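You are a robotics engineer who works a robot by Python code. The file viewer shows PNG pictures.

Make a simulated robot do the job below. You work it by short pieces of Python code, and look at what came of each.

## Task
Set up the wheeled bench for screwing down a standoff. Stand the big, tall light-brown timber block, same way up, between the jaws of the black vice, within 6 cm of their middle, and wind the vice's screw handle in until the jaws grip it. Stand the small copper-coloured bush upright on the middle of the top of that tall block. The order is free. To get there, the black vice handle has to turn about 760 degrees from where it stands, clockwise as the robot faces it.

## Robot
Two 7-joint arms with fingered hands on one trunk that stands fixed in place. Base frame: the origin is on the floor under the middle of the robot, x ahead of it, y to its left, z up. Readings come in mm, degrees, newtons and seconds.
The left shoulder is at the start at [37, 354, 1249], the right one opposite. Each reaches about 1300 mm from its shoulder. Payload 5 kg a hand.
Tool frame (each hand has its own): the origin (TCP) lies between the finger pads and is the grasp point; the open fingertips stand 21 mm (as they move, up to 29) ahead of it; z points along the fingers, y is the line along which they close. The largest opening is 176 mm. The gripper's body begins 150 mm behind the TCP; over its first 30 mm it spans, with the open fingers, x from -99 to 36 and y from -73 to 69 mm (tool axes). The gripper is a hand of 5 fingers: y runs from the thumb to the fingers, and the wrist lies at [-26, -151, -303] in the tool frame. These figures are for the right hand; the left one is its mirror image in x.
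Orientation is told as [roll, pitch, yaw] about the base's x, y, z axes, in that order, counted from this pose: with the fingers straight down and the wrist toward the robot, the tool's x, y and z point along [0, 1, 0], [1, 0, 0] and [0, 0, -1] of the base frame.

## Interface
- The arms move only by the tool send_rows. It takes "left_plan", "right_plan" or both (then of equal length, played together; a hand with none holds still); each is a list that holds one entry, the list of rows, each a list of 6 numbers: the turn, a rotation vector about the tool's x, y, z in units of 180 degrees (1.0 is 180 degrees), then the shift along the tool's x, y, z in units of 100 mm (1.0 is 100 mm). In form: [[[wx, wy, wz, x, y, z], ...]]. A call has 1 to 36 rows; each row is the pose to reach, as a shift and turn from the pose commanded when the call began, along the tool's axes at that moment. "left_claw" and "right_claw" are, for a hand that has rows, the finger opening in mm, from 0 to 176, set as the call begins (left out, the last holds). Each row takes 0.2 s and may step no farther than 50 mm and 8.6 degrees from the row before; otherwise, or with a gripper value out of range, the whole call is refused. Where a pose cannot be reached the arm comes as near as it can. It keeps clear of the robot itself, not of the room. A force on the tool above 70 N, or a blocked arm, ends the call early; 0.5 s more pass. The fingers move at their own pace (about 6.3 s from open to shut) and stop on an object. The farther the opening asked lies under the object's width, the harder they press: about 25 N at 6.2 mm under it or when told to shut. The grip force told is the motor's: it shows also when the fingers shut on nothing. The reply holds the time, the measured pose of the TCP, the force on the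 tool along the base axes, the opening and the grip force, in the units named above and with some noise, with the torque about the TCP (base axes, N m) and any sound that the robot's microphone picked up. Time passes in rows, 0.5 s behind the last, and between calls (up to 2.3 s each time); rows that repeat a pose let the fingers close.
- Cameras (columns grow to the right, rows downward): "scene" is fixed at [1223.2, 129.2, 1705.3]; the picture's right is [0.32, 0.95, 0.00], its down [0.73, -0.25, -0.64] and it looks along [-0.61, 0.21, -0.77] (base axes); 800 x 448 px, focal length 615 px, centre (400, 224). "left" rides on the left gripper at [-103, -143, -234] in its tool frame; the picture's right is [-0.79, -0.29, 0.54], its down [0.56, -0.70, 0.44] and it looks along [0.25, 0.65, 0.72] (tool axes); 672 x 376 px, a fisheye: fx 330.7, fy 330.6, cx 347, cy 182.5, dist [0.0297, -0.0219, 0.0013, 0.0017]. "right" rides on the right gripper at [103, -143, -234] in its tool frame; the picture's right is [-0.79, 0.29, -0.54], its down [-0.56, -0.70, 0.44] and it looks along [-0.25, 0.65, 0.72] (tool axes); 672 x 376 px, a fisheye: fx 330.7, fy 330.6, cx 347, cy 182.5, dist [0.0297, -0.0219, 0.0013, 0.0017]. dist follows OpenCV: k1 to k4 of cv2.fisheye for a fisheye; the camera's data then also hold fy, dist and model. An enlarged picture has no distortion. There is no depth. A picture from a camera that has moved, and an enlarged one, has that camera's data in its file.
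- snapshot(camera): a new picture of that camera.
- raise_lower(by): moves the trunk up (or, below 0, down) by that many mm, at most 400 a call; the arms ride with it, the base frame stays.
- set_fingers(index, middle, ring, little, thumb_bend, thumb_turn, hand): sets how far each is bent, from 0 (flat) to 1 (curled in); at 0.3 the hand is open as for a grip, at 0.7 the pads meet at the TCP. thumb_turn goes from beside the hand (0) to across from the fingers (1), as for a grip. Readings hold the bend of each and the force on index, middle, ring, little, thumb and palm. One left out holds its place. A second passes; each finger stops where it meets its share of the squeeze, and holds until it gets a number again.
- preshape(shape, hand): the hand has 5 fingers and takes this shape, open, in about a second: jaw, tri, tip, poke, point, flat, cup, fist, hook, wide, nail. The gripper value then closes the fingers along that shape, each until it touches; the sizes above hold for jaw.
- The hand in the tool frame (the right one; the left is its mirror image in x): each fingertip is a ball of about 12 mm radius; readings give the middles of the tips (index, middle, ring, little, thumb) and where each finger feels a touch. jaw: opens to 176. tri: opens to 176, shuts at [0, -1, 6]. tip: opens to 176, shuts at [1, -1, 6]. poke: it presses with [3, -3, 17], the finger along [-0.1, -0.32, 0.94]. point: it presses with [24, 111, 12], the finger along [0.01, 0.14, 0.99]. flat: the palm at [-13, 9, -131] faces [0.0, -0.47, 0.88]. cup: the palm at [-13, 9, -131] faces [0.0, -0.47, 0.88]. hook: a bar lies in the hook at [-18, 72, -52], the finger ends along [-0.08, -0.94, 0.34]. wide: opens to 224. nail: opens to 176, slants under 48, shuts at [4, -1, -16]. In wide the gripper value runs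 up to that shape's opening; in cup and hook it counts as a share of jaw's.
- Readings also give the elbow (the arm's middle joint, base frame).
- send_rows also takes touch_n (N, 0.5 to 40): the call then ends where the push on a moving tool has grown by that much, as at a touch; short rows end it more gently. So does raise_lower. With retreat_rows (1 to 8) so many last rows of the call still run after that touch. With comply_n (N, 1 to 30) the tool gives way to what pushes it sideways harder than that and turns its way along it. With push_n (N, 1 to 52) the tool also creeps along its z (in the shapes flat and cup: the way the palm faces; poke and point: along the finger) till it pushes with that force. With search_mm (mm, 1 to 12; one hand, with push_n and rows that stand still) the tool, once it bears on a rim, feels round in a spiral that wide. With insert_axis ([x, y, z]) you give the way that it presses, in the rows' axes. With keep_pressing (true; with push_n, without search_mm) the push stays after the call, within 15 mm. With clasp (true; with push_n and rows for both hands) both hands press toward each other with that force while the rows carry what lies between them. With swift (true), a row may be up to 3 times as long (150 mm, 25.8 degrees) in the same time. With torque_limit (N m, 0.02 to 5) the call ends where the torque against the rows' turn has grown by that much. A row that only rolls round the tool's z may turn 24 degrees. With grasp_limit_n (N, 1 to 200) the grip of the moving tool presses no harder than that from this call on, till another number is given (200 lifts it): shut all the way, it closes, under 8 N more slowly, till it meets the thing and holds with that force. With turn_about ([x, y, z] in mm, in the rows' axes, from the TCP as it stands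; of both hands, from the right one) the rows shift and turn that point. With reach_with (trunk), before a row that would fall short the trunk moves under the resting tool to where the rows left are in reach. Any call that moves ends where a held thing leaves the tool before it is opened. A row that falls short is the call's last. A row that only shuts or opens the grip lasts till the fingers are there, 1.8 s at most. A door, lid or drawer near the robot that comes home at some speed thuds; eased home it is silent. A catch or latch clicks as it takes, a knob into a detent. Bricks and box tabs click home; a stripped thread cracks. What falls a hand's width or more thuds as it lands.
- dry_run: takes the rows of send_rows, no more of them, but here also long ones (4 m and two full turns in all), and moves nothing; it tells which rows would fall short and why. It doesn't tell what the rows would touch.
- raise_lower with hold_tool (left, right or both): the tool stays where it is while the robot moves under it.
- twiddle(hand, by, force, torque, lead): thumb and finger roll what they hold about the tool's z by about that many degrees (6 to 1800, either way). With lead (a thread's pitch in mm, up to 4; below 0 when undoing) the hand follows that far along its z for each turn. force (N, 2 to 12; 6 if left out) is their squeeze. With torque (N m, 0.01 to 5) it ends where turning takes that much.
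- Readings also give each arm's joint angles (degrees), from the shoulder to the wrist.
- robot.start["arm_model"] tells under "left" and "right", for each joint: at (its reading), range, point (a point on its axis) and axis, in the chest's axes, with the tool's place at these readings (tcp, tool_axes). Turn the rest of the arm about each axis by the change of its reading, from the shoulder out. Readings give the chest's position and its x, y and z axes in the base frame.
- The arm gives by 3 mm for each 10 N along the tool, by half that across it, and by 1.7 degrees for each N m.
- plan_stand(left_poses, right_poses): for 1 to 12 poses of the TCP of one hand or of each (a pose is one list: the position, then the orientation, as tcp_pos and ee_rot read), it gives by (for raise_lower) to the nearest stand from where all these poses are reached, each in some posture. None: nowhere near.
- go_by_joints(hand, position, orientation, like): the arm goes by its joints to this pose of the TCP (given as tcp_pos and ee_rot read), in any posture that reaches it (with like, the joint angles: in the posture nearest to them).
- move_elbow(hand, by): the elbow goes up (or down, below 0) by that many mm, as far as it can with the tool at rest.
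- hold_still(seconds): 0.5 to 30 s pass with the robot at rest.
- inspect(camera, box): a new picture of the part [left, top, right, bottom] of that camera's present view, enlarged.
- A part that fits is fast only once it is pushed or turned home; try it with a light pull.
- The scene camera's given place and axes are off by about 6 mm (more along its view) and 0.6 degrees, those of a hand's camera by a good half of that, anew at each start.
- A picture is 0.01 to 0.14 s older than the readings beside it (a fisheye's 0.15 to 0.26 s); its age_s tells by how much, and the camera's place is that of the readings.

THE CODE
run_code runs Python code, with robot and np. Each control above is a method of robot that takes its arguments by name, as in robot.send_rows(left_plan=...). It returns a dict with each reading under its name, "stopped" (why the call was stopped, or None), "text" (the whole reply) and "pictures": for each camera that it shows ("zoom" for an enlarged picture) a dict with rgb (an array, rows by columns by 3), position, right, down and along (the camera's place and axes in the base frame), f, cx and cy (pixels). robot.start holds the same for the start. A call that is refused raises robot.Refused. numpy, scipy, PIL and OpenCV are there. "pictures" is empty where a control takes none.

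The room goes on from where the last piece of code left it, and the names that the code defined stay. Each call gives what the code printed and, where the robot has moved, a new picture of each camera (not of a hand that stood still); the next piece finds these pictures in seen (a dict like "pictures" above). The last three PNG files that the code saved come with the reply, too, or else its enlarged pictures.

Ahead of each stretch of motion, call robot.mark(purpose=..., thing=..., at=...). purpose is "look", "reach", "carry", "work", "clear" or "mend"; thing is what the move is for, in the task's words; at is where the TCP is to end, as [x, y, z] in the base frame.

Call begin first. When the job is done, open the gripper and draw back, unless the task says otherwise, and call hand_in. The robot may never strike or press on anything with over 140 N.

Request:
begin()

```text
The code runs in /workdir/runs/start0.
t: 0.0
left_tcp_pos: [615.9, 678.5, 1134.0]
left_ee_rot: [0.2, 0.1, 0.2]
left_contact_force: [0.5, 0.3, -0.1]
left_torque: [0.0, 0.02, 0.0]
left_gripper_width: 176.0
left_grasp_force: 0.0
left_shape: jaw
left_bend: [0.3, 0.3, 0.3, 0.3, 0.3, 0.97]
left_finger forces: [0.0, 0.0, 0.1, 0.0, 0.0, 0.0]
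left_fingertips: [[-10.8, 99.8, 5.3], [18.7, 99.3, 7.8], [48.0, 101.6, -0.2], [74.5, 98.0, -31.6], [0.2, -101.3, 4.0]]
left_joint angles: [29.3, 70.6, 14.4, 116.0, 73.2, -99.5, 20.0]
left_elbow: [136.7, 827.3, 1120.2]
right_tcp_pos: [846.7, 13.9, 1211.2]
right_ee_rot: [0.0, 0.1, -0.1]
right_contact_force: [-0.3, 0.0, -0.6]
right_torque: [0.0, 0.0, -0.01]
right_gripper_width: 175.5
right_grasp_force: 0.0
right_shape: jaw
right_bend: [0.3, 0.3, 0.3, 0.3, 0.3, 0.97]
right_finger forces: [0.0, 0.0, 0.0, 0.0, 0.0, 0.1]
right_fingertips: [[10.7, 99.3, 6.2], [-18.9, 99.8, 6.5], [-48.5, 101.3, -0.6], [-75.2, 98.2, -32.0], [0.3, -100.7, 4.1]]
right_joint angles: [116.0, 12.9, -88.4, 81.9, -104.8, 86.1, -110.6]
right_elbow: [495.5, -426.6, 1437.2]
trunk travel left (down, up): [-408.0, 393.0]
chest position: [34.6, 0.6, 1247.9]
chest axes: [[0.9968, -0.0002, -0.0804], [0.0002, 1.0, -0.0001], [0.0804, 0.0001, 0.9968]]
at 0 s; pictures: scene, right, left
```

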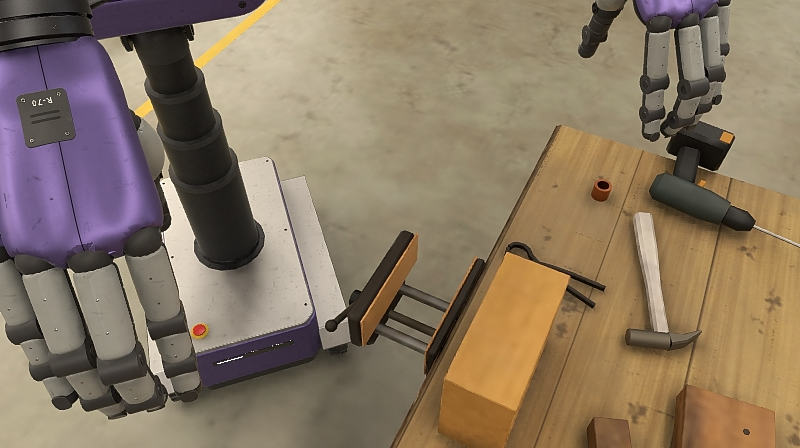

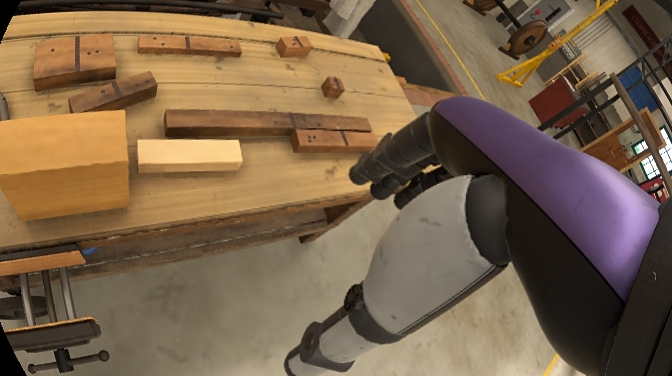

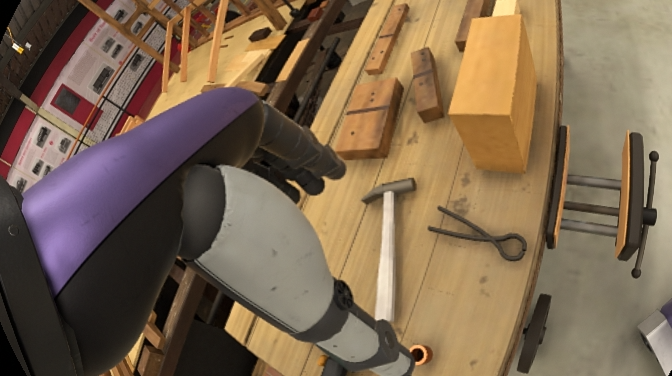

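```python
import json
print(robot.start.keys())
for k,v in robot.start['pictures'].items():
    print(k,{a:(b if a!='rgb' else b.shape) for a,b in v.items()})
print(robot.start['arm_model'])
r=robot.inspect(camera='scene',box=[300,200,520,400])
z1=r['pictures']['zoom']
print({a:(b if a!='rgb' else b.shape) for a,b in z1.items()})
r=robot.inspect(camera='left',box=[520,100,672,300])
z2=r['pictures']['zoom']
r=robot.inspect(camera='right',box=[0,230,170,376])
z3=r['pictures']['zoom']
```

```text
dict_keys(['stopped', 'text', 't', 'left_tcp_pos', 'left_ee_rot', 'left_contact_force', 'left_torque', 'left_gripper_width', 'left_grasp_force', 'left_shape', 'left_bend', 'left_finger forces', 'left_fingertips', 'left_joint angles', 'left_elbow', 'right_tcp_pos', 'right_ee_rot', 'right_contact_force', 'right_torque', 'right_gripper_width', 'right_grasp_force', 'right_shape', 'right_bend', 'right_finger forces', 'right_fingertips', 'right_joint angles', 'right_elbow', 'trunk travel left (down, up)', 'chest position', 'chest axes', 'pictures', 'arm_model'])
scene {'position': array([1223.2,  129.2, 1705.3]), 'right': array([0.3227, 0.9465, 0.    ]), 'down': array([ 0.7271, -0.2479, -0.6402]), 'along': array([-0.6059,  0.2066, -0.7682]), 'f': 615.4, 'cx': 400.0, 'cy': 224.0, 'age_s': 0.084, 'rgb': (448, 800, 3)}
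right {'position': array([ 703. ,  116.9, 1446.6]), 'right': array([ 0.2867, -0.7904,  0.5414]), 'down': array([-0.7027, -0.5576, -0.442 ]), 'along': array([ 0.6512, -0.2537, -0.7152]), 'f': 330.7, 'cx': 347.0, 'cy': 182.5, 'fy': 330.6, 'dist': array([ 0.0297, -0.0219,  0.0013,  0.0017]), 'model': 'fisheye', 'age_s': 0.19, 'rgb': (376, 672, 3)}
left {'position': array([ 473.5,  574.8, 1367.1]), 'right': array([-0.2869, -0.7911, -0.5402]), 'down': array([-0.7045,  0.5564, -0.4406]), 'along': array([ 0.6491,  0.2542, -0.7169]), 'f': 330.7, 'cx': 347.0, 'cy': 182.5, 'fy': 330.6, 'dist': array([ 0.0297, -0.0219,  0.0013,  0.0017]), 'model': 'fisheye', 'age_s': 0.191, 'rgb': (376, 672, 3)}
{'left': {'at': [29.31, 70.57, 14.42, 116.0, 73.25, -99.54, 20.05], 'range': [[-66.0, 170.0], [-23.0, 147.0], [-147.0, 147.0], [2.0, 144.0], [-164.0, 164.0], [-115.0, 115.0], [-172.0, 172.0]], 'point': [[2.0, 268.2, -0.5], [2.0, 354.0, -0.5], [27.0, 495.2, -43.6], [111.8, 827.8, -118.7], [213.5, 810.3, -7.1], [393.3, 704.0, 226.5], [430.3, 704.2, 185.8]], 'axis': [[0.0, -1.0, -0.0001], [0.8649, -0.0001, 0.502], [-0.167, -0.9431, 0.2875], [0.6739, -0.322, -0.665], [-0.5737, 0.339, -0.7456], [-0.2516, -0.9392, -0.2335], [-0.6736, -0.0033, 0.7391]], 'slides': [False, False, False, False, False, False, False], 'tcp': [571.6, 678.9, -60.9], 'tool_axes': [[-0.0019, 1.0, 0.0027], [0.9956, 0.0016, 0.0932], [0.0932, 0.0029, -0.9956]]}, 'right': {'at': [116.02, 12.86, -88.37, 81.93, -104.83, 86.09, -110.63], 'range': [[-66.0, 170.0], [-23.0, 147.0], [-147.0, 147.0], [2.0, 144.0], [-164.0, 164.0], [-115.0, 115.0], [-172.0, 172.0]], 'point': [[2.0, -268.6, -0.6], [2.0, -354.3, -0.6], [132.3, -387.6, 65.3], [443.1, -429.6, 223.8], [518.9, -305.1, 266.7], [614.8, -12.6, 325.1], [651.9, -12.6, 284.5]], 'axis':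 [[0.0, -1.0, -0.0001], [0.4516, 0.0001, -0.8922], [0.8699, -0.2226, 0.4402], [-0.457, -0.0278, 0.889], [0.306, 0.9336, 0.1865], [-0.6904, 0.3525, -0.6317], [0.6749, -0.0007, -0.738]], 'slides': [False, False, False, False, False, False, False], 'tcp': [793.6, 13.5, 38.1], 'tool_axes': [[0.0007, 1.0, -0.0004], [0.9955, -0.0006, 0.0948], [0.0948, -0.0004, -0.9955]]}}
{'position': array([1223.2,  129.2, 1705.3]), 'right': array([0.3227, 0.9465, 0.    ]), 'down': array([ 0.7271, -0.2479, -0.6402]), 'along': array([-0.6059,  0.2066, -0.7682]), 'f': 1378.6, 'cx': 377.6, 'cy': 53.8, 'age_s': 0.084, 'rgb': (448, 800, 3)}
at 0 s; pictures: 002_zoom.png, 003_zoom.png, 004_zoom.png
```

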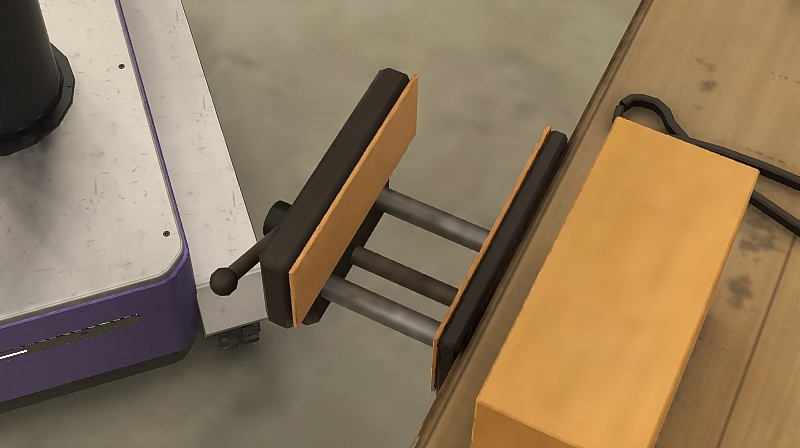

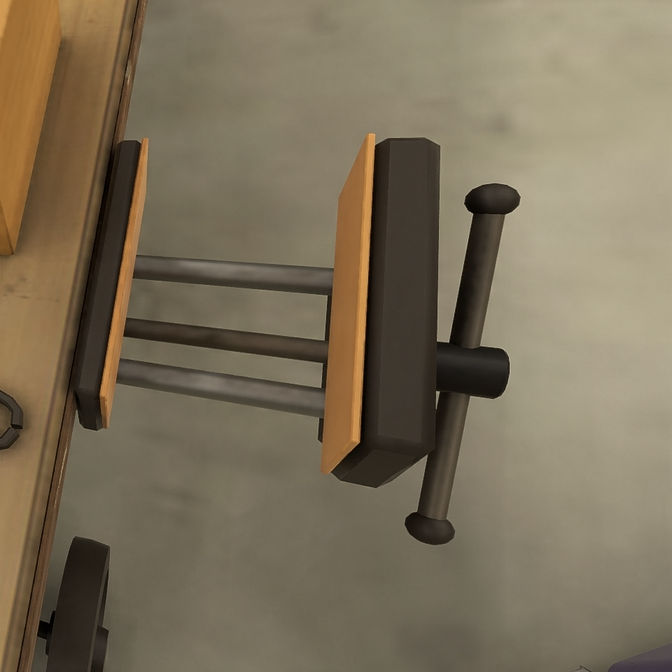

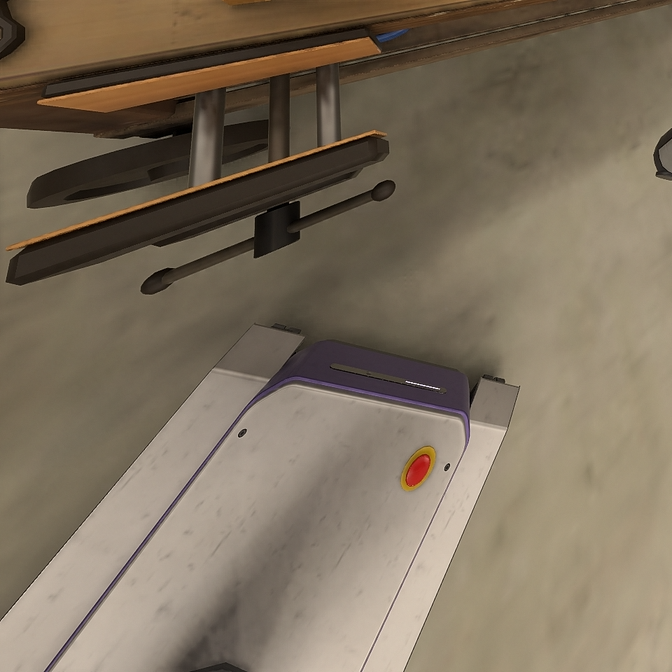

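```python
import cv2
from PIL import Image
from scipy.spatial.transform import Rotation as Rot
def ray(c,u,v):
    if c.get('model')=='fisheye':
        K=np.array([[c['f'],0,c['cx']],[0,c['fy'],c['cy']],[0,0,1]])
        p=cv2.fisheye.undistortPoints(np.array([[[u,v]]],float),K,np.array(c['dist']))[0,0]
    else:
        p=[(u-c['cx'])/c['f'],(v-c['cy'])/c.get('fy',c['f'])]
    d=np.array(c['right'])*p[0]+np.array(c['down'])*p[1]+np.array(c['along'])
    return np.array(c['position'],float),d/np.linalg.norm(d)
def proj(c,P):
    P=np.atleast_2d(P)-c['position']
    X=np.stack([P@c['right'],P@c['down'],P@c['along']],1)
    if c.get('model')=='fisheye':
        r=np.hypot(X[:,0],X[:,1]);th=np.arctan2(r,X[:,2]);k=c['dist']
        td=th*(1+k[0]*th**2+k[1]*th**4+k[2]*th**6+k[3]*th**8)
        return np.stack([c['cx']+c['f']*td*X[:,0]/r,c['cy']+c['fy']*td*X[:,1]/r],1)
    return np.stack([c['cx']+c['f']*X[:,0]/X[:,2],c['cy']+c['f']*X[:,1]/X[:,2]],1)
def tri(*obs):
    A=np.zeros((3,3));b=np.zeros(3);rs=[]
    for c,u,v in obs:
        o,d=ray(c,u,v);M=np.eye(3)-np.outer(d,d);A+=M;b+=M@o;rs.append((o,M))
    P=np.linalg.solve(A,b)
    return P.round(1),[round(float(np.linalg.norm(M@(P-o))),1) for o,M in rs]
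def onz(c,u,v,z):
    o,d=ray(c,u,v);return (o+d*(z-o[2])/d[2]).round(1)
def onx(c,u,v,x):
    o,d=ray(c,u,v);return (o+d*(x-o[0])/d[0]).round(1)
S0=robot.start['pictures']
for z in (z2,z3): print({a:(b if a!='rgb' else b.shape) for a,b in z.items()})
z4=robot.inspect(camera='scene',box=[400,230,640,448])['pictures']['zoom']
z5=robot.inspect(camera='left',box=[420,0,580,185])['pictures']['zoom']
z6=robot.inspect(camera='right',box=[0,90,150,240])['pictures']['zoom']
```

```text
{'position': array([ 473.5,  574.8, 1367.1]), 'right': array([-0.2869, -0.7911, -0.5402]), 'down': array([-0.7045,  0.5564, -0.4406]), 'along': array([ 0.6491,  0.2542, -0.7169]), 'f': 666.8, 'cx': -382.0, 'cy': 273.9, 'age_s': 0.191, 'rgb': (672, 672, 3)}
{'position': array([ 703. ,  116.9, 1446.6]), 'right': array([ 0.2867, -0.7904,  0.5414]), 'down': array([-0.7027, -0.5576, -0.442 ]), 'along': array([ 0.6512, -0.2537, -0.7152]), 'f': 338.4, 'cx': 725.7, 'cy': -54.0, 'age_s': 0.19, 'rgb': (672, 672, 3)}
at 0 s; pictures: 005_zoom.png, 006_zoom.png, 007_zoom.png
```

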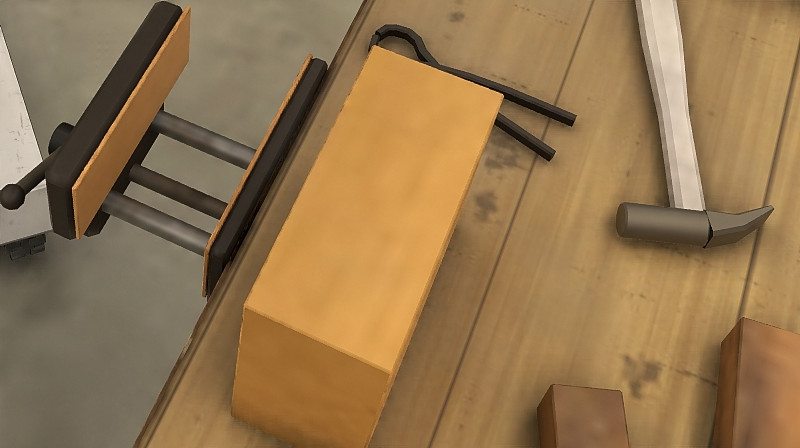

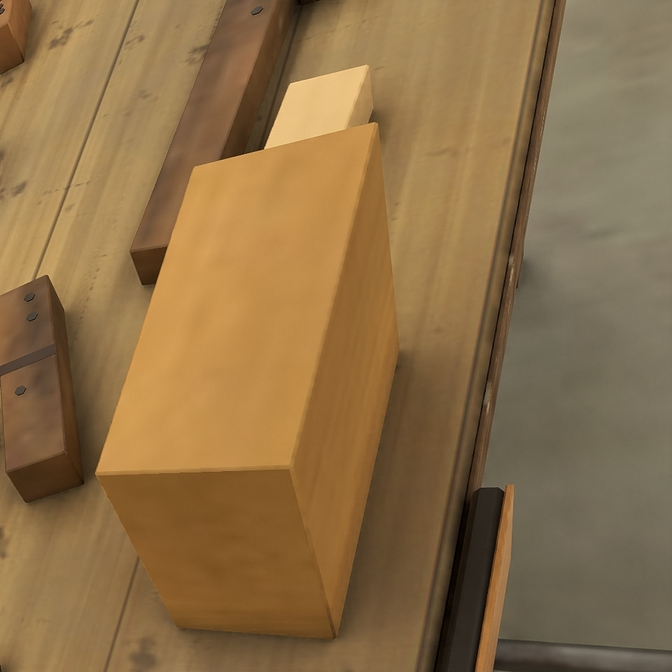

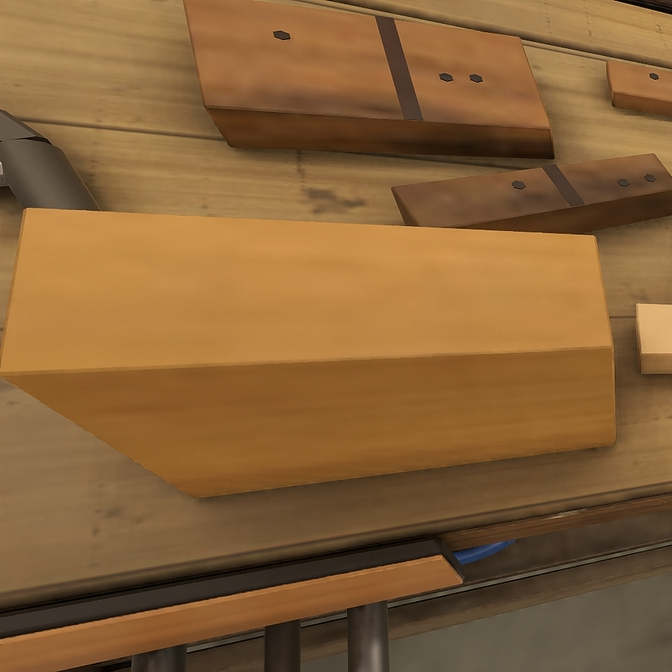

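```python
B={}
B['tnl']=tri((z4,376,46),(z5,292,468),(z6,0,374))
B['tfl']=tri((z4,503,95),(z5,96,473),(z6,23,209))
B['tfr']=tri((z4,391,373),(z5,194,166),(z6,596,235))
B['tnr']=tri((z4,245,305),(z5,376,122),(z6,612,347))
B['bnl']=tri((z5,335,639),(z6,201,497))
B['bnr']=tri((z4,231,415),(z5,400,352),(z6,615,443))
for k,v in B.items():print(k,v)
print('fixed pad top left',tri((z1,549,126),(z2,107,429),(z3,38,101)))
print('fixed pad top right',tri((z1,435,343),(z2,147,138),(z3,370,38)))
print('moving pad top left',tri((z1,417,74),(z2,357,444),(z3,7,249)))
print('moving pad top right',tri((z1,291,272),(z2,372,134),(z3,375,131)))
print('moving pad bot left',tri((z1,416,133),(z2,324,473)))
print('moving pad bot right',tri((z1,296,327),(z2,340,196),(z3,387,134)))
print('ball right',tri((z1,224,281),(z2,492,198),(z3,383,190)))
print('ball left',tri((z2,430,528),(z3,157,281)))
z7=robot.inspect(camera='scene',box=[560,165,640,215])['pictures']['zoom']
z8=robot.inspect(camera='left',box=[385,320,455,376])['pictures']['zoom']
z9=robot.inspect(camera='scene',box=[315,270,445,375])['pictures']['zoom']
```

```text
tnl (array([750.8, 451.6, 977.8]), [7.7, 4.4, 4.2])
tfl (array([818.9, 519.1, 978.2]), [5.6, 3.3, 4.7])
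tfr (array([979.1, 356.4, 982. ]), [4.8, 2.2, 3.8])
tnr (array([910. , 289.3, 982.1]), [6.0, 2.8, 4.2])
bnl (array([750.5, 446.3, 796.8]), [1.0, 1.0])
bnr (array([909.5, 289.2, 801.8]), [6.1, 3.2, 3.2])
fixed pad top left (array([613. , 483.4, 776.4]), [6.0, 7.2, 6.0])
fixed pad top right (array([778.3, 317. , 798.6]), [7.7, 4.1, 4.0])
moving pad top left (array([535.7, 388.2, 797.4]), [10.1, 5.2, 5.3])
moving pad top right (array([690.6, 232.9, 803.1]), [8.6, 3.7, 5.4])
moving pad bot left (array([539. , 391.2, 720.7]), [7.4, 7.4])
moving pad bot right (array([691.7, 232.7, 720.3]), [8.5, 2.9, 5.8])
ball right (array([638.1, 187.8, 731.7]), [9.1, 3.9, 5.6])
ball left (array([488.8, 329.7, 606.8]), [0.1, 0.1])
at 0 s; pictures: 008_zoom.png, 009_zoom.png, 010_zoom.png
```

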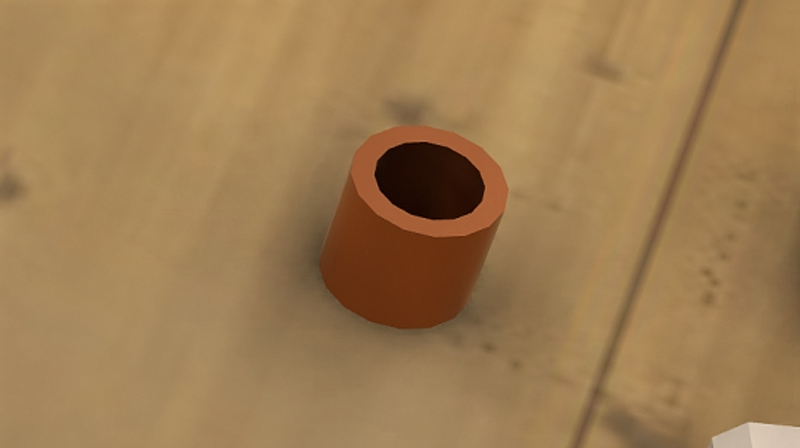

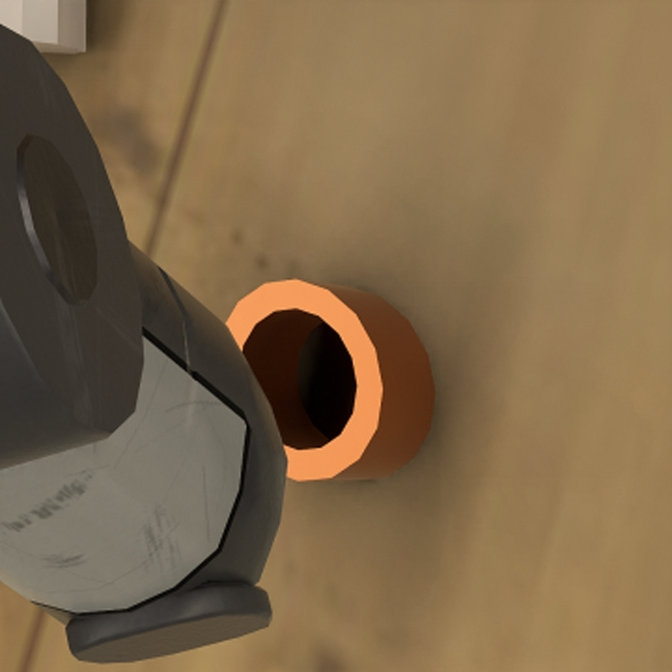

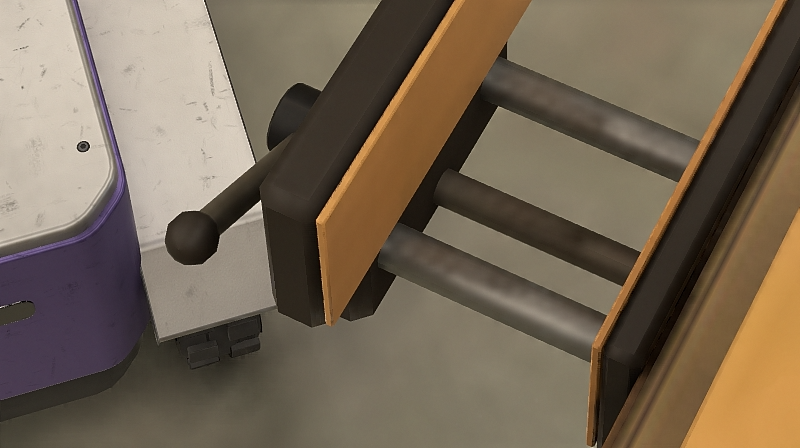

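```python
za=robot.inspect(camera='left',box=[605,125,672,215])['pictures']['zoom']
zb=robot.inspect(camera='left',box=[600,195,672,285])['pictures']['zoom']
zc=robot.inspect(camera='right',box=[15,310,115,376])['pictures']['zoom']
```

```text
at 0 s; pictures: 011_zoom.png, 012_zoom.png, 013_zoom.png
```

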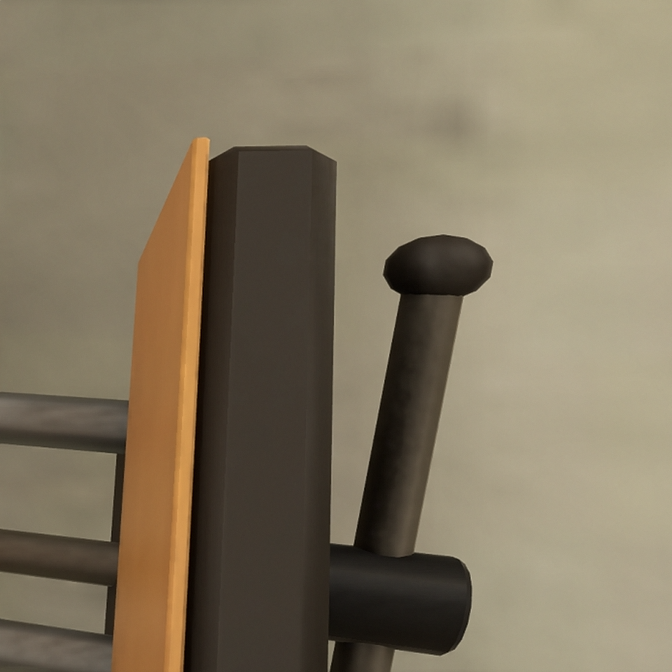

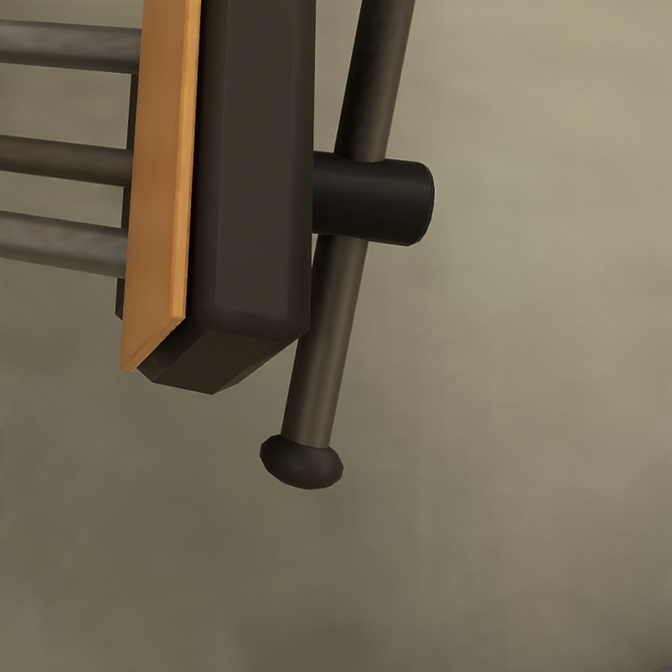

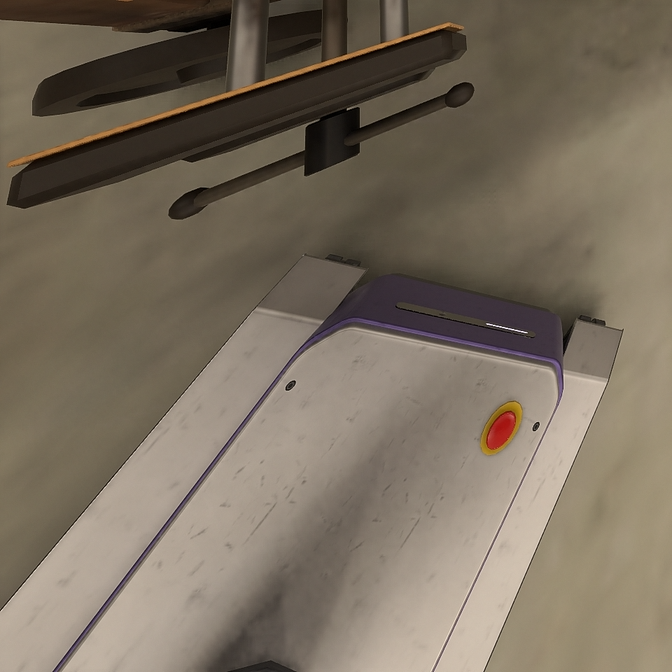

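```python
from scipy.optimize import least_squares
def camname(c):
    p=np.array(c['position'])
    for k in S0:
        if np.linalg.norm(p-S0[k]['position'])<3:return k
def adj(c,p):
    c=dict(c);M=np.stack([c['right'],c['down'],c['along']],1)
    U,_,Vt=np.linalg.svd(M);M=U@Vt
    M2=M@Rot.from_rotvec(np.radians(p[3:6])).as_matrix()
    c['position']=np.array(c['position'])+M@p[:3]
    c['right'],c['down'],c['along']=M2.T
    return c
OBS={'tnl':[(z4,376,46),(z5,292,468),(z6,0,374),(z1,618,116)],
'tfl':[(z4,503,95),(z5,96,473),(z6,23,209)],
'tfr':[(z4,391,373),(z5,194,166),(z6,596,235)],
'tnr':[(z4,245,305),(z5,376,122),(z6,612,347)],
'bnl':[(z5,335,639),(z6,201,497)],
'bnr':[(z4,231,415),(z5,400,352),(z6,615,443)],
'bfl':[(z5,178,628)],
'ftr':[(z9,596,347),(z2,146,139),(z6,441,555)],
'ftl':[(z1,549,126),(z2,104,398),(z3,38,101)],
'mtr':[(z9,322,220),(za,201,138),(zc,448,23)],
'mtl':[(z1,416,74),(zb,179,319),(zc,9,165)],
'mbr':[(z9,328,324),(zc,462,28)],
'mbl':[(z1,415,133),(zb,127,370)],
'ballr':[(z9,192,238),(za,438,266),(zc,459,95)],
'balll':[(zb,302,461),(zc,189,204)],
'bush':[(z7,429.5,181),(z8,298,379)],
'screw':[(z9,83,147),(zc,290,385)],
'nail':[(S0['scene'],746.5,432),(z6,281,35)],
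'estop':[(S0['scene'],199.5,330),(zc,502,429)],
}
names=list(OBS)
P0=np.array([tri(*OBS[k])[0] if len(OBS[k])>1 else [819,519,798] for k in names],float)
cams=['scene','left','right']
def res(x):
    cp=x[:18].reshape(3,6);P=dict(zip(names,x[18:].reshape(-1,3)));r=[]
    for i,s in enumerate([1,.55,.55]):
        r+=list(cp[i,:3]/(np.array([4,4,7])*s))+list(cp[i,3:]/(0.45*s))
    for k in names:
        for c,u,v in OBS[k]:
            o,d=ray(adj(c,cp[cams.index(camname(c))]),u,v)
            w=P[k]-o;r+=list(np.cross(d,w)/np.linalg.norm(w)/0.0009)
    for a,b in [('tnl','tfl'),('tnl','tfr'),('tnl','tnr'),('bnl','bnr'),('bnl','bfl'),('ftr','ftl'),('mtr','mtl'),('ftr','mtr'),('mbr','mbl')]:
        r.append((P[a][2]-P[b][2])/0.5)
    for a,b in [('tnl','bnl'),('tnr','bnr'),('tfl','bfl'),('mtr','mbr'),('mtl','mbl')]:
        r+=list((P[a][:2]-P[b][:2])/0.5)
    return np.array(r)
s=least_squares(res,np.r_[np.zeros(18),P0.ravel()],loss='soft_l1')
CP=dict(zip(cams,s.x[:18].reshape(3,6)));print({k:v.round(2) for k,v in CP.items()},np.abs(s.fun).max(),s.cost)
P=dict(zip(names,s.x[18:].reshape(-1,3)))
for k in names:print(k,P[k].round(1))
def ang(v):return np.degrees(np.arctan2(v[1],v[0]))
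for a,b in [('tnl','tnr'),('tfl','tfr'),('tfl','tnl'),('tfr','tnr'),('ftl','ftr'),('mtl','mtr'),('ftl','mtl'),('ftr','mtr'),('balll','ballr')]:
    print(a,b,np.linalg.norm(P[a]-P[b]).round(1),ang(P[a]-P[b]).round(2))
```

```text
{'scene': array([-2.51,  0.59, -4.92,  0.31, -0.46, -0.58]), 'left': array([ 0.41, -0.11,  1.42, -0.21, -0.01,  0.13]), 'right': array([-0.8 , -0.41, -2.73, -0.03, -0.24,  0.22])} 1.9675552935553589 20.25834052195405
tnl [746.  450.4 982.6]
tfl [813.4 518.2 982.8]
tfr [975.  357.3 982.7]
tnr [906.1 290.  982.6]
bnl [746.5 450.2 802.4]
bnr [905.9 290.2 802.5]
bfl [813.4 518.1 802.4]
ftr [773.3 319.  803.7]
ftl [618.5 473.3 803.6]
mtr [687.2 233.6 803.9]
mtl [532.9 386.8 803.8]
mbr [686.8 233.4 721. ]
mbl [533.1 386.9 721. ]
ballr [634.  187.5 731.1]
balll [486.9 334.2 613.4]
bush [555.9 764.  835.8]
screw [277.2 165.8 283.1]
nail [1057.5  700.5  847.2]
estop [ 273.7 -118.5  291.6]
tnl tnr 226.6 134.94
tfl tfr 228.1 135.11
tfl tnl 95.6 45.18
tfr tnr 96.3 44.32
ftl ftr 218.5 135.08
mtl mtr 217.4 135.19
ftl mtl 121.7 45.29
ftr mtr 121.3 44.78
balll ballr 238.8 135.06
at 0 s; pictures: none, as the robot has not moved
```

```python
N=np.array([1,1,0])/2**.5;T=np.array([-1,1,0])/2**.5;Z=np.array([0,0,1.])
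def b2w(n,t,z):return N*n+T*t+Z*z
def w2b(p):p=np.array(p);return np.array([p@N,p@T,p[2]])
def A(c,name=None):return adj(c,CP[name or camname(c)])
for k in names:print(k,w2b(P[k]).round(1))
def line_n(obs):
    M=[];b=[]
    for c,u,v in obs:
        o,d=ray(A(c),u,v);m=np.cross(d,N);m/=np.linalg.norm(m);M.append([m@T,m@Z]);b.append(m@o)
    x,*_=np.linalg.lstsq(np.array(M),np.array(b),rcond=None);return x.round(1),(np.array(M)@x-b).round(1)
print('left bar',line_n([(z9,500,84),(z9,690,165),(z2,120,371),(z2,323,403),(z3,207,140)]))
print('screw',line_n([(z9,450,190),(z9,630,269),(z2,128,329),(z2,328,351),(z3,279,120)]))
print('right bar',line_n([(z9,395,250),(z9,595,337),(z2,137,267),(z2,332,281),(z3,329,105)]))
def onplane(c,u,v,nrm,val):
    o,d=ray(c,u,v);return o+d*(val-o@nrm)/(d@nrm)
print('jaw outer top edge',w2b(onplane(A(za),336,163,Z,797)),w2b(onplane(A(zb),310,328,Z,797)),w2b(onplane(A(z9),262,190,Z,797)))
print('hub end',w2b(onplane(A(zb),420,205,Z,672)),w2b(onplane(A(z9),293,116,Z,672)))
def size(c,u1,v1,u2,v2,Pt):
    o,d1=ray(A(c),u1,v1);o,d2=ray(A(c),u2,v2);return np.arccos(d1@d2)*np.linalg.norm(Pt-o)
print('ball d',size(z9,165,238,219,238,P['ballr']),'bar d',size(za,398,310,460,318,P['ballr']),'hub d',size(zb,395,159,385,243,b2w(570,-212,672)))
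print('bush d',size(z7,351,172,508,190,P['bush']),'h', )
for z in (800,802,804): print(z,proj(A(z7),[P['bush'][0],P['bush'][1],z]))
print('pad th',size(za,193,140,210,140,P['mtr']),size(z9,317,220,327,224,P['mtr']))
zh=robot.inspect(camera='scene',box=[560,0,760,150])['pictures']['zoom']
zg=robot.inspect(camera='scene',box=[520,90,800,330])['pictures']['zoom']
```

```text
tnl [ 846.  -209.   982.6]
tfl [ 941.6 -208.7  982.8]
tfr [ 942.  -436.8  982.7]
tnr [ 845.8 -435.6  982.6]
bnl [ 846.2 -209.5  802.4]
bnr [ 845.7 -435.4  802.5]
bfl [ 941.5 -208.8  802.4]
ftr [ 772.3 -321.2  803.7]
ftl [ 772.  -102.7  803.6]
mtr [ 651.1 -320.8  803.9]
mtl [ 650.4 -103.3  803.8]
mbr [ 650.7 -320.6  721. ]
mbl [ 650.5 -103.4  721. ]
ballr [ 580.9 -315.8  731.1]
balll [ 580.6 -108.   613.4]
bush [933.3 147.2 835.8]
screw [313.3 -78.8 283.1]
nail [1243.1 -252.4  847.2]
estop [ 109.7 -277.3  291.6]
left bar (array([-162.7,  692.5]), array([-0.2, -0.5, -0. , -0.3,  1. ]))
screw (array([-212.1,  670.3]), array([-0.1, -0.1,  1.2, -1.3,  0.3]))
right bar (array([-262.3,  692.8]), array([-0.6,  0.5,  0.5, -0.5,  0. ]))
jaw outer top edge [ 618.9989303  -315.14958598  797.        ] [ 619.03383935 -110.50789474  797.        ] [ 620.20599828 -315.60733188  797.        ]
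hub end [ 563.03889636 -211.61213471  672.        ] [ 566.92907078 -210.61791069  672.        ]
ball d 22.94019311846438 bar d 13.8984595209831 hub d 35.62002494753388
bush d 32.91534010450298 h
800 [[389.73972078 291.60334625]]
802 [[391.95588153 285.53906769]]
804 [[394.17755392 279.45970717]]
pad th 3.9801562758924636 4.279362352257268
at 0 s; pictures: 014_zoom.png, 015_zoom.png
```

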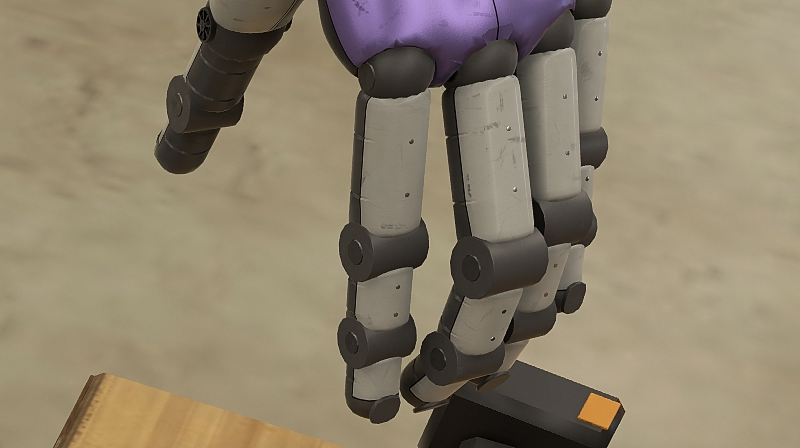

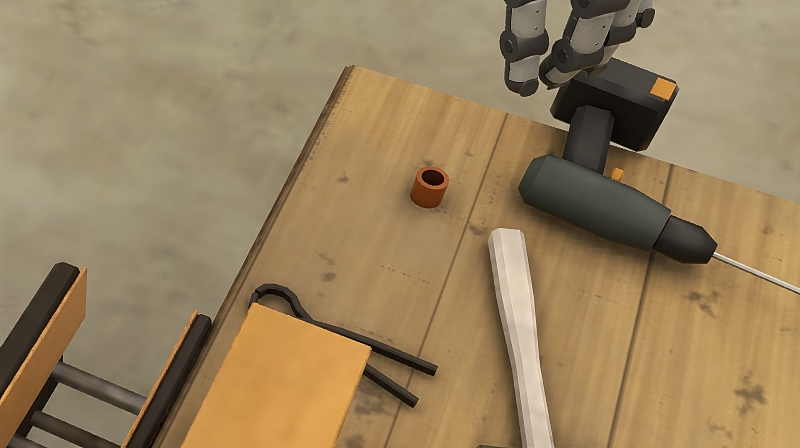

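```python
from scipy.interpolate import PchipInterpolator
from scipy.spatial.transform import Slerp
R0=np.array([[0,1,0],[1,0,0],[0,0,-1.]]).T
def Rm(rpy):return Rot.from_euler('xyz',rpy,degrees=True).as_matrix()@R0
def rpy(R):return Rot.from_matrix(R@R0.T).as_euler('xyz',degrees=True)
last=dict(robot.start)
def meas(h,r=None):
    r=r or last;return np.array(r[h+'_tcp_pos'],float),Rm(r[h+'_ee_rot'])
CMD={'left':(meas('left')[0],Rm([0,0,0])),'right':(meas('right')[0],Rm([0,0,0]))}
def torows(h,poses):
    p0,Ra=CMD[h]
    return [list(map(float,np.r_[Rot.from_matrix(Ra.T@R).as_rotvec()/np.pi,Ra.T@(p-p0)/100])) for p,R in poses]
def path(wps,step=35,dstep=6,blend=40,ease=True,n=None):
    # polyline through waypoints with rounded corners, eased ends
    ps=np.array([w[0] for w in wps],float);Rs=Rot.from_matrix([w[1] for w in wps])
    L=[max(np.linalg.norm(ps[i+1]-ps[i]),np.degrees((Rs[i].inv()*Rs[i+1]).magnitude())*step/dstep,1e-3) for i in range(len(ps)-1)]
    s=np.r_[0,np.cumsum(L)];tot=s[-1];sl=Slerp(s,Rs)
    def at(u):
        w=min(blend,u,tot-u);uu=np.clip(u+np.linspace(-w,w,21),0,tot)
        return np.array([np.interp(uu,s,ps[:,k]).mean() for k in range(3)]),sl(uu).mean().as_matrix()
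    m=n or int(np.ceil(tot/step))+(2 if ease else 0)
    v=np.ones(m)
    if ease and m>=4:v[0]=.35;v[1]=.75;v[-1]=.3;v[-2]=.65
    u=np.clip(np.cumsum(v)/v.sum()*tot,0,tot)
    return [at(x) for x in u]
def show(r,hs=('left','right')):
    print('t',r['t'],'stopped',r['stopped'])
    for h in hs:
        print(h,'bench',w2b(r[h+'_tcp_pos']).round(1),{k[len(h)+1:]:v for k,v in r.items() if k.startswith(h+'_')})
    print({k:v for k,v in r.items() if not k.startswith(('left_','right_')) and k not in('text','pictures','t','stopped')})
def go(left=None,right=None,quiet=False,**kw):
    global last
    a={}
    for h,ps in(('left',left),('right',right)):
        if ps is not None:a[h+'_plan']=[torows(h,ps)]
    r=robot.send_rows(**a,**kw);last=r
    for h,ps in(('left',left),('right',right)):
        if ps is not None:CMD[h]=meas(h,r) if (r['stopped'] or 'push_n' in kw or 'comply_n' in kw) else ps[-1]
    if not quiet:show(r,[h for h,ps in(('left',left),('right',right)) if ps is not None])
    return r
def dry(h,ps):print(robot.dry_run(**{h+'_plan':[torows(h,ps)]})['text'])
AM=robot.start['arm_model']
def fk(h,q,r=None):
    r=r or last;m=AM[h];C=np.array(r['chest axes']).T;c=np.array(r['chest position'])
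    R=np.eye(3);t=np.zeros(3);pts=[]
    for i in range(7):
        p=np.array(m['point'][i]);a=np.array(m['axis'][i]);pts.append(C@(R@p+t)+c)
        Ri=Rot.from_rotvec(a/np.linalg.norm(a)*np.radians(q[i]-m['at'][i])).as_matrix()
        t=t+R@(p-Ri@p);R=R@Ri
    return C@(R@np.array(m['tcp'])+t)+c,C@R@np.array(m['tool_axes']).T,np.array(pts)
def ik(h,p,R,q0,r=None,w=0.02):
    rg=np.array(AM[h]['range'])
    def f(q):
        pp,RR,_=fk(h,q,r);return np.r_[pp-p,np.degrees(Rot.from_matrix(RR@R.T).as_rotvec())*5,w*(q-q0)]
    s=least_squares(f,np.clip(q0,rg[:,0]+1,rg[:,1]-1),bounds=(rg[:,0],rg[:,1]));return s.x,np.linalg.norm(s.fun[:6])
print(fk('right',last['right_joint angles']))
Rb=Rm([0,0,45])
G=b2w(893.8,-314.6,947)
reach=path([CMD['right'],(b2w(893.8,-314.6,1065),Rb),(G,Rb)],step=38,blend=50)
print(len(reach));dry('right',reach)
dry('right',reach+[(G+Z*40,Rb),(b2w(712,-204,987),Rb),(b2w(716,-204,846),Rb)])
q=np.array(last['right_joint angles'])
for p,R in [reach[5],reach[-1],(b2w(712,-204,987),Rb),(b2w(716,-204,846),Rb)]:
    q,e=ik('right',p,R,q);print(q.round(),e)
for p,R in reach:print(w2b(p).round(),rpy(R).round())
```

```text
(array([ 829.07975595,   13.19751335, 1221.63397178]), array([[ 2.61733999e-03,  9.99947621e-01,  1.34280324e-02],
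       [ 9.99996924e-01, -2.54645388e-03, -1.90392278e-04],
       [-2.04192413e-04,  1.34281764e-02, -9.99950758e-01]]), array([[  36.49164   , -268.00046   , 1247.16798   ],
       [  36.47450298, -353.70046   , 1247.17654976],
       [ 171.64693655, -387.12186231, 1302.33688627],
       [ 494.21390531, -429.41118476, 1435.20410087],
       [ 573.42757725, -305.02642515, 1471.82114356],
       [ 674.1855219 ,  -12.67236563, 1522.24420677],
       [ 707.85772288,  -12.72756417, 1478.75656435]]))
17
right hand would fall short: row 12, 13, 14, 15, 16, 17 (row 12: joint 2 at its end (1 is at the shoulder); short by 26.0 mm and 3.0 degrees; no clear posture reaches the last pose from here; it does with the tool turned by [30.0, 0.0, 0.0] degrees about the base axes; with reach_with the robot looks for a place from which the rows are in reach)
right fingertips at the last pose, as now bent (base frame): [[916.0, 487.0, 942.0], [937.0, 466.0, 941.0], [959.0, 446.0, 948.0], [975.0, 425.0, 980.0], [782.0, 337.0, 944.0]]
right hand would fall short: row 12, 13, 14, 15, 16, 17, 18, 19 (row 12: joint 2 at its end (1 is at the shoulder); short by 26.0 mm and 3.0 degrees; another posture of the arm reaches the last pose; with reach_with the robot looks for a place from which the rows are in reach)
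right fingertips at the last pose, as now bent (base frame): [[712.0, 440.0, 841.0], [733.0, 418.0, 840.0], [755.0, 399.0, 847.0], [772.0, 377.0, 879.0], [578.0, 290.0, 842.0]]
[ 109.   -2.  -88.   65. -105.   73. -129.] 0.005400296823408667
[  93.  -23.  -90.   37. -102.   51. -161.] 25.176686775991868
[ 100.  -11.  -91.   79. -112.   63. -129.] 0.01051256220549275
[  91.  -12.  -99.   77. -121.   57. -125.] 0.0018931733412465574
[ 617. -581. 1207.] [0. 0. 1.]
[ 635. -563. 1198.] [0. 0. 4.]
[ 659. -540. 1185.] [0. 0. 8.]
[ 684. -517. 1173.] [ 0.  0. 12.]
[ 708. -493. 1160.] [ 0.  0. 16.]
[ 732. -470. 1148.] [ 0.  0. 20.]
[ 756. -447. 1135.] [ 0.  0. 23.]
[ 781. -423. 1123.] [ 0.  0. 27.]
[ 805. -400. 1111.] [ 0.  0. 31.]
[ 829. -377. 1098.] [ 0.  0. 35.]
[ 854. -353. 1086.] [ 0.  0. 39.]
[ 875. -333. 1071.] [ 0.  0. 42.]
[ 889. -320. 1048.] [ 0.  0. 44.]
[ 894. -315. 1017.] [ 0.  0. 45.]
[ 894. -315.  981.] [ 0.  0. 45.]
[ 894. -315.  958.] [ 0.  0. 45.]
[ 894. -315.  947.] [ 0.  0. 45.]
at 0 s; pictures: scene
```

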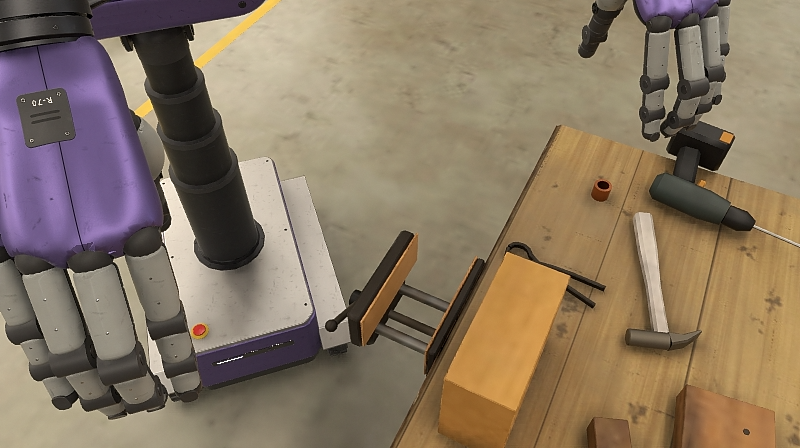

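```python
GL=b2w(893.8,-330.6,947)
reachL=path([CMD['left'],(b2w(893.8,-330.6,1065),Rb),(GL,Rb)],step=38,blend=50)
dry('left',reachL)
dry('left',reachL+[(GL+Z*40,Rb),(b2w(712,-220,987),Rb),(b2w(716,-220,846),Rb)])
q=np.array(last['left_joint angles'])
for p,R in [reachL[5],reachL[-1],(b2w(712,-220,987),Rb),(b2w(716,-220,846),Rb)]:
    q,e=ik('left',p,R,q);print(q.round(),e,fk('left',q)[2][[3,5]].round())
print(robot.plan_stand(right_poses=[list(G)+[0,0,45],list(G+Z*100)+[0,0,45],list(b2w(716,-204,846))+[0,0,45]])['text'])
print(robot.plan_stand(left_poses=[list(GL)+[0,0,45],list(b2w(716,-220,846))+[0,0,45]])['text'])
```

```text
every row is in reach
left fingertips at the last pose, as now bent (base frame): [[943.0, 464.0, 941.0], [921.0, 485.0, 940.0], [902.0, 506.0, 947.0], [880.0, 523.0, 979.0], [793.0, 329.0, 942.0]]
every row is in reach
left fingertips at the last pose, as now bent (base frame): [[739.0, 416.0, 839.0], [718.0, 437.0, 838.0], [698.0, 458.0, 846.0], [677.0, 475.0, 878.0], [589.0, 281.0, 841.0]]
[  57.   48.  -18.  113.   42. -115.   44.] 0.0092532169658103 [[ 335.  716. 1071.]
 [ 585.  515. 1404.]]
[  60.   27.  -37.   95.   15. -115.   68.] 0.004844900378217514 [[ 430.  560. 1016.]
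 [ 741.  310. 1250.]]
[  90.   48.  -80.  125.   58. -115.  113.] 0.02095476938757815 [[ 400.  698. 1230.]
 [ 534.  260. 1290.]]
[  81.   48.  -88.  124.   46. -107.  116.] 0.0018583744070702292 [[ 390.  700. 1167.]
 [ 537.  263. 1149.]]
by: None
by: 0.0
at 0 s; pictures: scene
```

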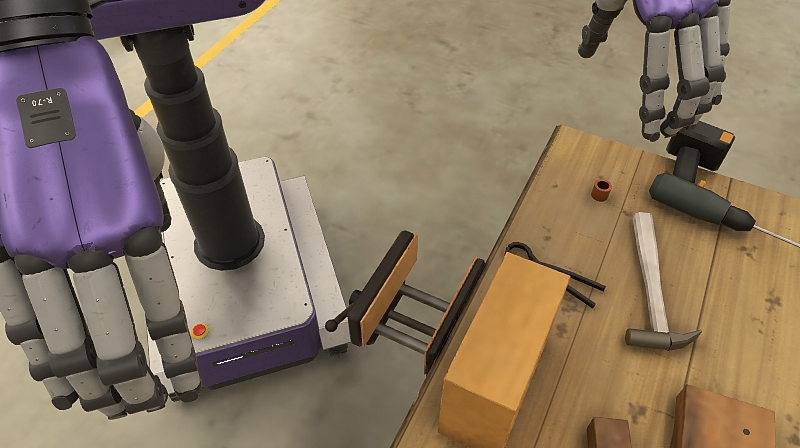

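```python
def Rcrank(roll,pitch,yaw,tilt=30):
    # tool direction (0,sin tilt,cos tilt) goes along the vice axis (then pitched down / yawed); roll 0 = back of the hand up
    base=np.stack([T,Z,N],1)
    R=base@Rot.from_euler('z',roll,degrees=True).as_matrix()@Rot.from_euler('x',tilt,degrees=True).as_matrix()
    return Rot.from_rotvec(Z*np.radians(yaw)).as_matrix()@Rot.from_rotvec(T*np.radians(pitch)).as_matrix()@R
print(np.linalg.det(Rcrank(0,0,0)),w2b(Rcrank(0,0,0)@[0,.5,.866]),w2b(Rcrank(0,15,0)@[0,.5,.866]),w2b(Rcrank(90,0,0)@[1,0,0]))
tipP=np.array([24,109,0.])
rg=np.array(AM['right']['range'])
for dz in (0,-150,-300):
  rr=dict(last);rr['chest position']=list(np.array(last['chest position'])+[0,0,dz])
  for roll in (-45,0,45,90):
    for pitch in (0,15):
        R=Rcrank(roll,pitch,0);q=np.array(last['right_joint angles'])
        tgt=b2w(590,-212,671+90)-R@tipP
        for p,RR in path([(CMD['right'][0]+Z*dz,CMD['right'][1]),(tgt,R)],n=8,ease=False):q,e=ik('right',p,RR,q,rr)
        qs=[];es=[]
        for a in np.arange(90,-271,-45):
            tip=b2w(605,-212-90*np.cos(np.radians(a)),671+90*np.sin(np.radians(a)))
            q,e=ik('right',tip-R@tipP,R,q,rr);qs.append(q);es.append(e)
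        qs=np.array(qs);print(dz,roll,pitch,round(max(es),1),qs.min(0).round(),qs.max(0).round())
```

```text
0.9999999999999999 [9.99978000e-01 1.18820352e-17 1.27018922e-05] [ 9.65907863e-01  9.95859800e-17 -2.58801082e-01] [4.96739165e-33 2.22044605e-16 1.00000000e+00]
0 -45 0 226.5 [  88.  -23. -147.   92. -164.   71.  -95.] [ 106.  -23. -135.  110. -164.   81.  -79.]
0 -45 15 165.1 [  91.  -23. -147.   94. -164.   65.  -97.] [ 110.  -23. -136.  112. -164.   73.  -81.]
0 0 0 233.1 [  83.  -23. -147.   89. -164.   74.  -51.] [ 100.  -23. -136.  108. -164.   86.  -35.]
0 0 15 168.2 [  85.  -23. -147.   92. -164.   71.  -53.] [ 103.  -23. -136.  111. -164.   80.  -37.]
0 45 0 223.7 [  79.  -23. -147.   90. -164.   78.  -10.] [  95.  -23. -134.  108. -164.   90.    7.]
0 45 15 154.1 [  81.  -23. -147.   93. -164.   75.  -12.] [  98.  -23. -135.  111. -164.   85.    5.]
0 90 0 202.1 [  79.  -23. -145.   95. -164.   80.   30.] [  93.  -23. -131.  111. -164.   90.   48.]
0 90 15 128.9 [  79.  -23. -145.   96. -164.   77.   28.] [  97.  -23. -131.  112. -164.   86.   47.]
-150 -45 0 188.8 [ 103.  -23. -144.  107. -164.   80.  -89.] [ 122.  -23. -130.  121. -164.   86.  -73.]
-150 -45 15 134.1 [ 107.  -23. -144.  110. -164.   72.  -89.] [ 128.  -23. -131.  123. -164.   77.  -72.]
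-150 0 0 194.6 [  97.  -23. -145.  105. -164.   84.  -46.] [ 114.  -23. -131.  120. -164.   91.  -30.]
-150 0 15 132.6 [ 100.  -23. -145.  109. -164.   79.  -47.] [ 120.  -23. -131.  123. -164.   84.  -30.]
-150 45 0 183.0 [  92.  -23. -143.  106. -164.   87.   -6.] [ 108.  -23. -129.  119. -164.   95.   11.]
-150 45 15 116.4 [  94.  -23. -143.  109. -164.   84.   -7.] [ 114.  -23. -129.  123. -164.   89.   11.]
-150 90 0 160.5 [  90.  -23. -139.  109. -164.   88.   33.] [ 107.  -23. -125.  121. -164.   95.   52.]
-150 90 15 89.4 [  91.  -23. -140.  110. -164.   85.   32.] [ 113.  -23. -125.  122. -164.   90.   53.]
-300 -45 0 147.2 [ 118.  -23. -140.  119. -164.   85.  -82.] [ 139.  -23. -126.  129. -164.   87.  -64.]
-300 -45 15 85.8 [  57.   14.  -79.  121. -164.   40. -172.] [  62.   31.  -70.  131. -164.   64. -172.]
-300 0 0 150.7 [ 111.  -23. -140.  118. -164.   90.  -41.] [ 131.  -23. -126.  128. -164.   93.  -23.]
-300 0 15 96.8 [ 115.  -23. -141.  121. -164.   79.  -40.] [ 140.  -23. -127.  132. -164.   85.  -20.]
-300 45 0 137.7 [ 105.  -23. -138.  117. -164.   93.   -2.] [ 124.  -23. -124.  127. -164.   96.   17.]
-300 45 15 73.3 [ 108.  -23. -139.  121. -164.   84.   -1.] [ 133.  -23. -124.  131. -164.   91.   21.]
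-300 90 0 112.8 [ 103.  -23. -135.  119. -164.   94.   37.] [ 123.  -23. -119.  127. -164.   97.   59.]
-300 90 15 44.4 [ 103.  -23. -136.  120. -164.   80.   35.] [ 134.  -16. -118.  130. -164.   93.   65.]
at 0 s; pictures: none, as the robot has not moved
```

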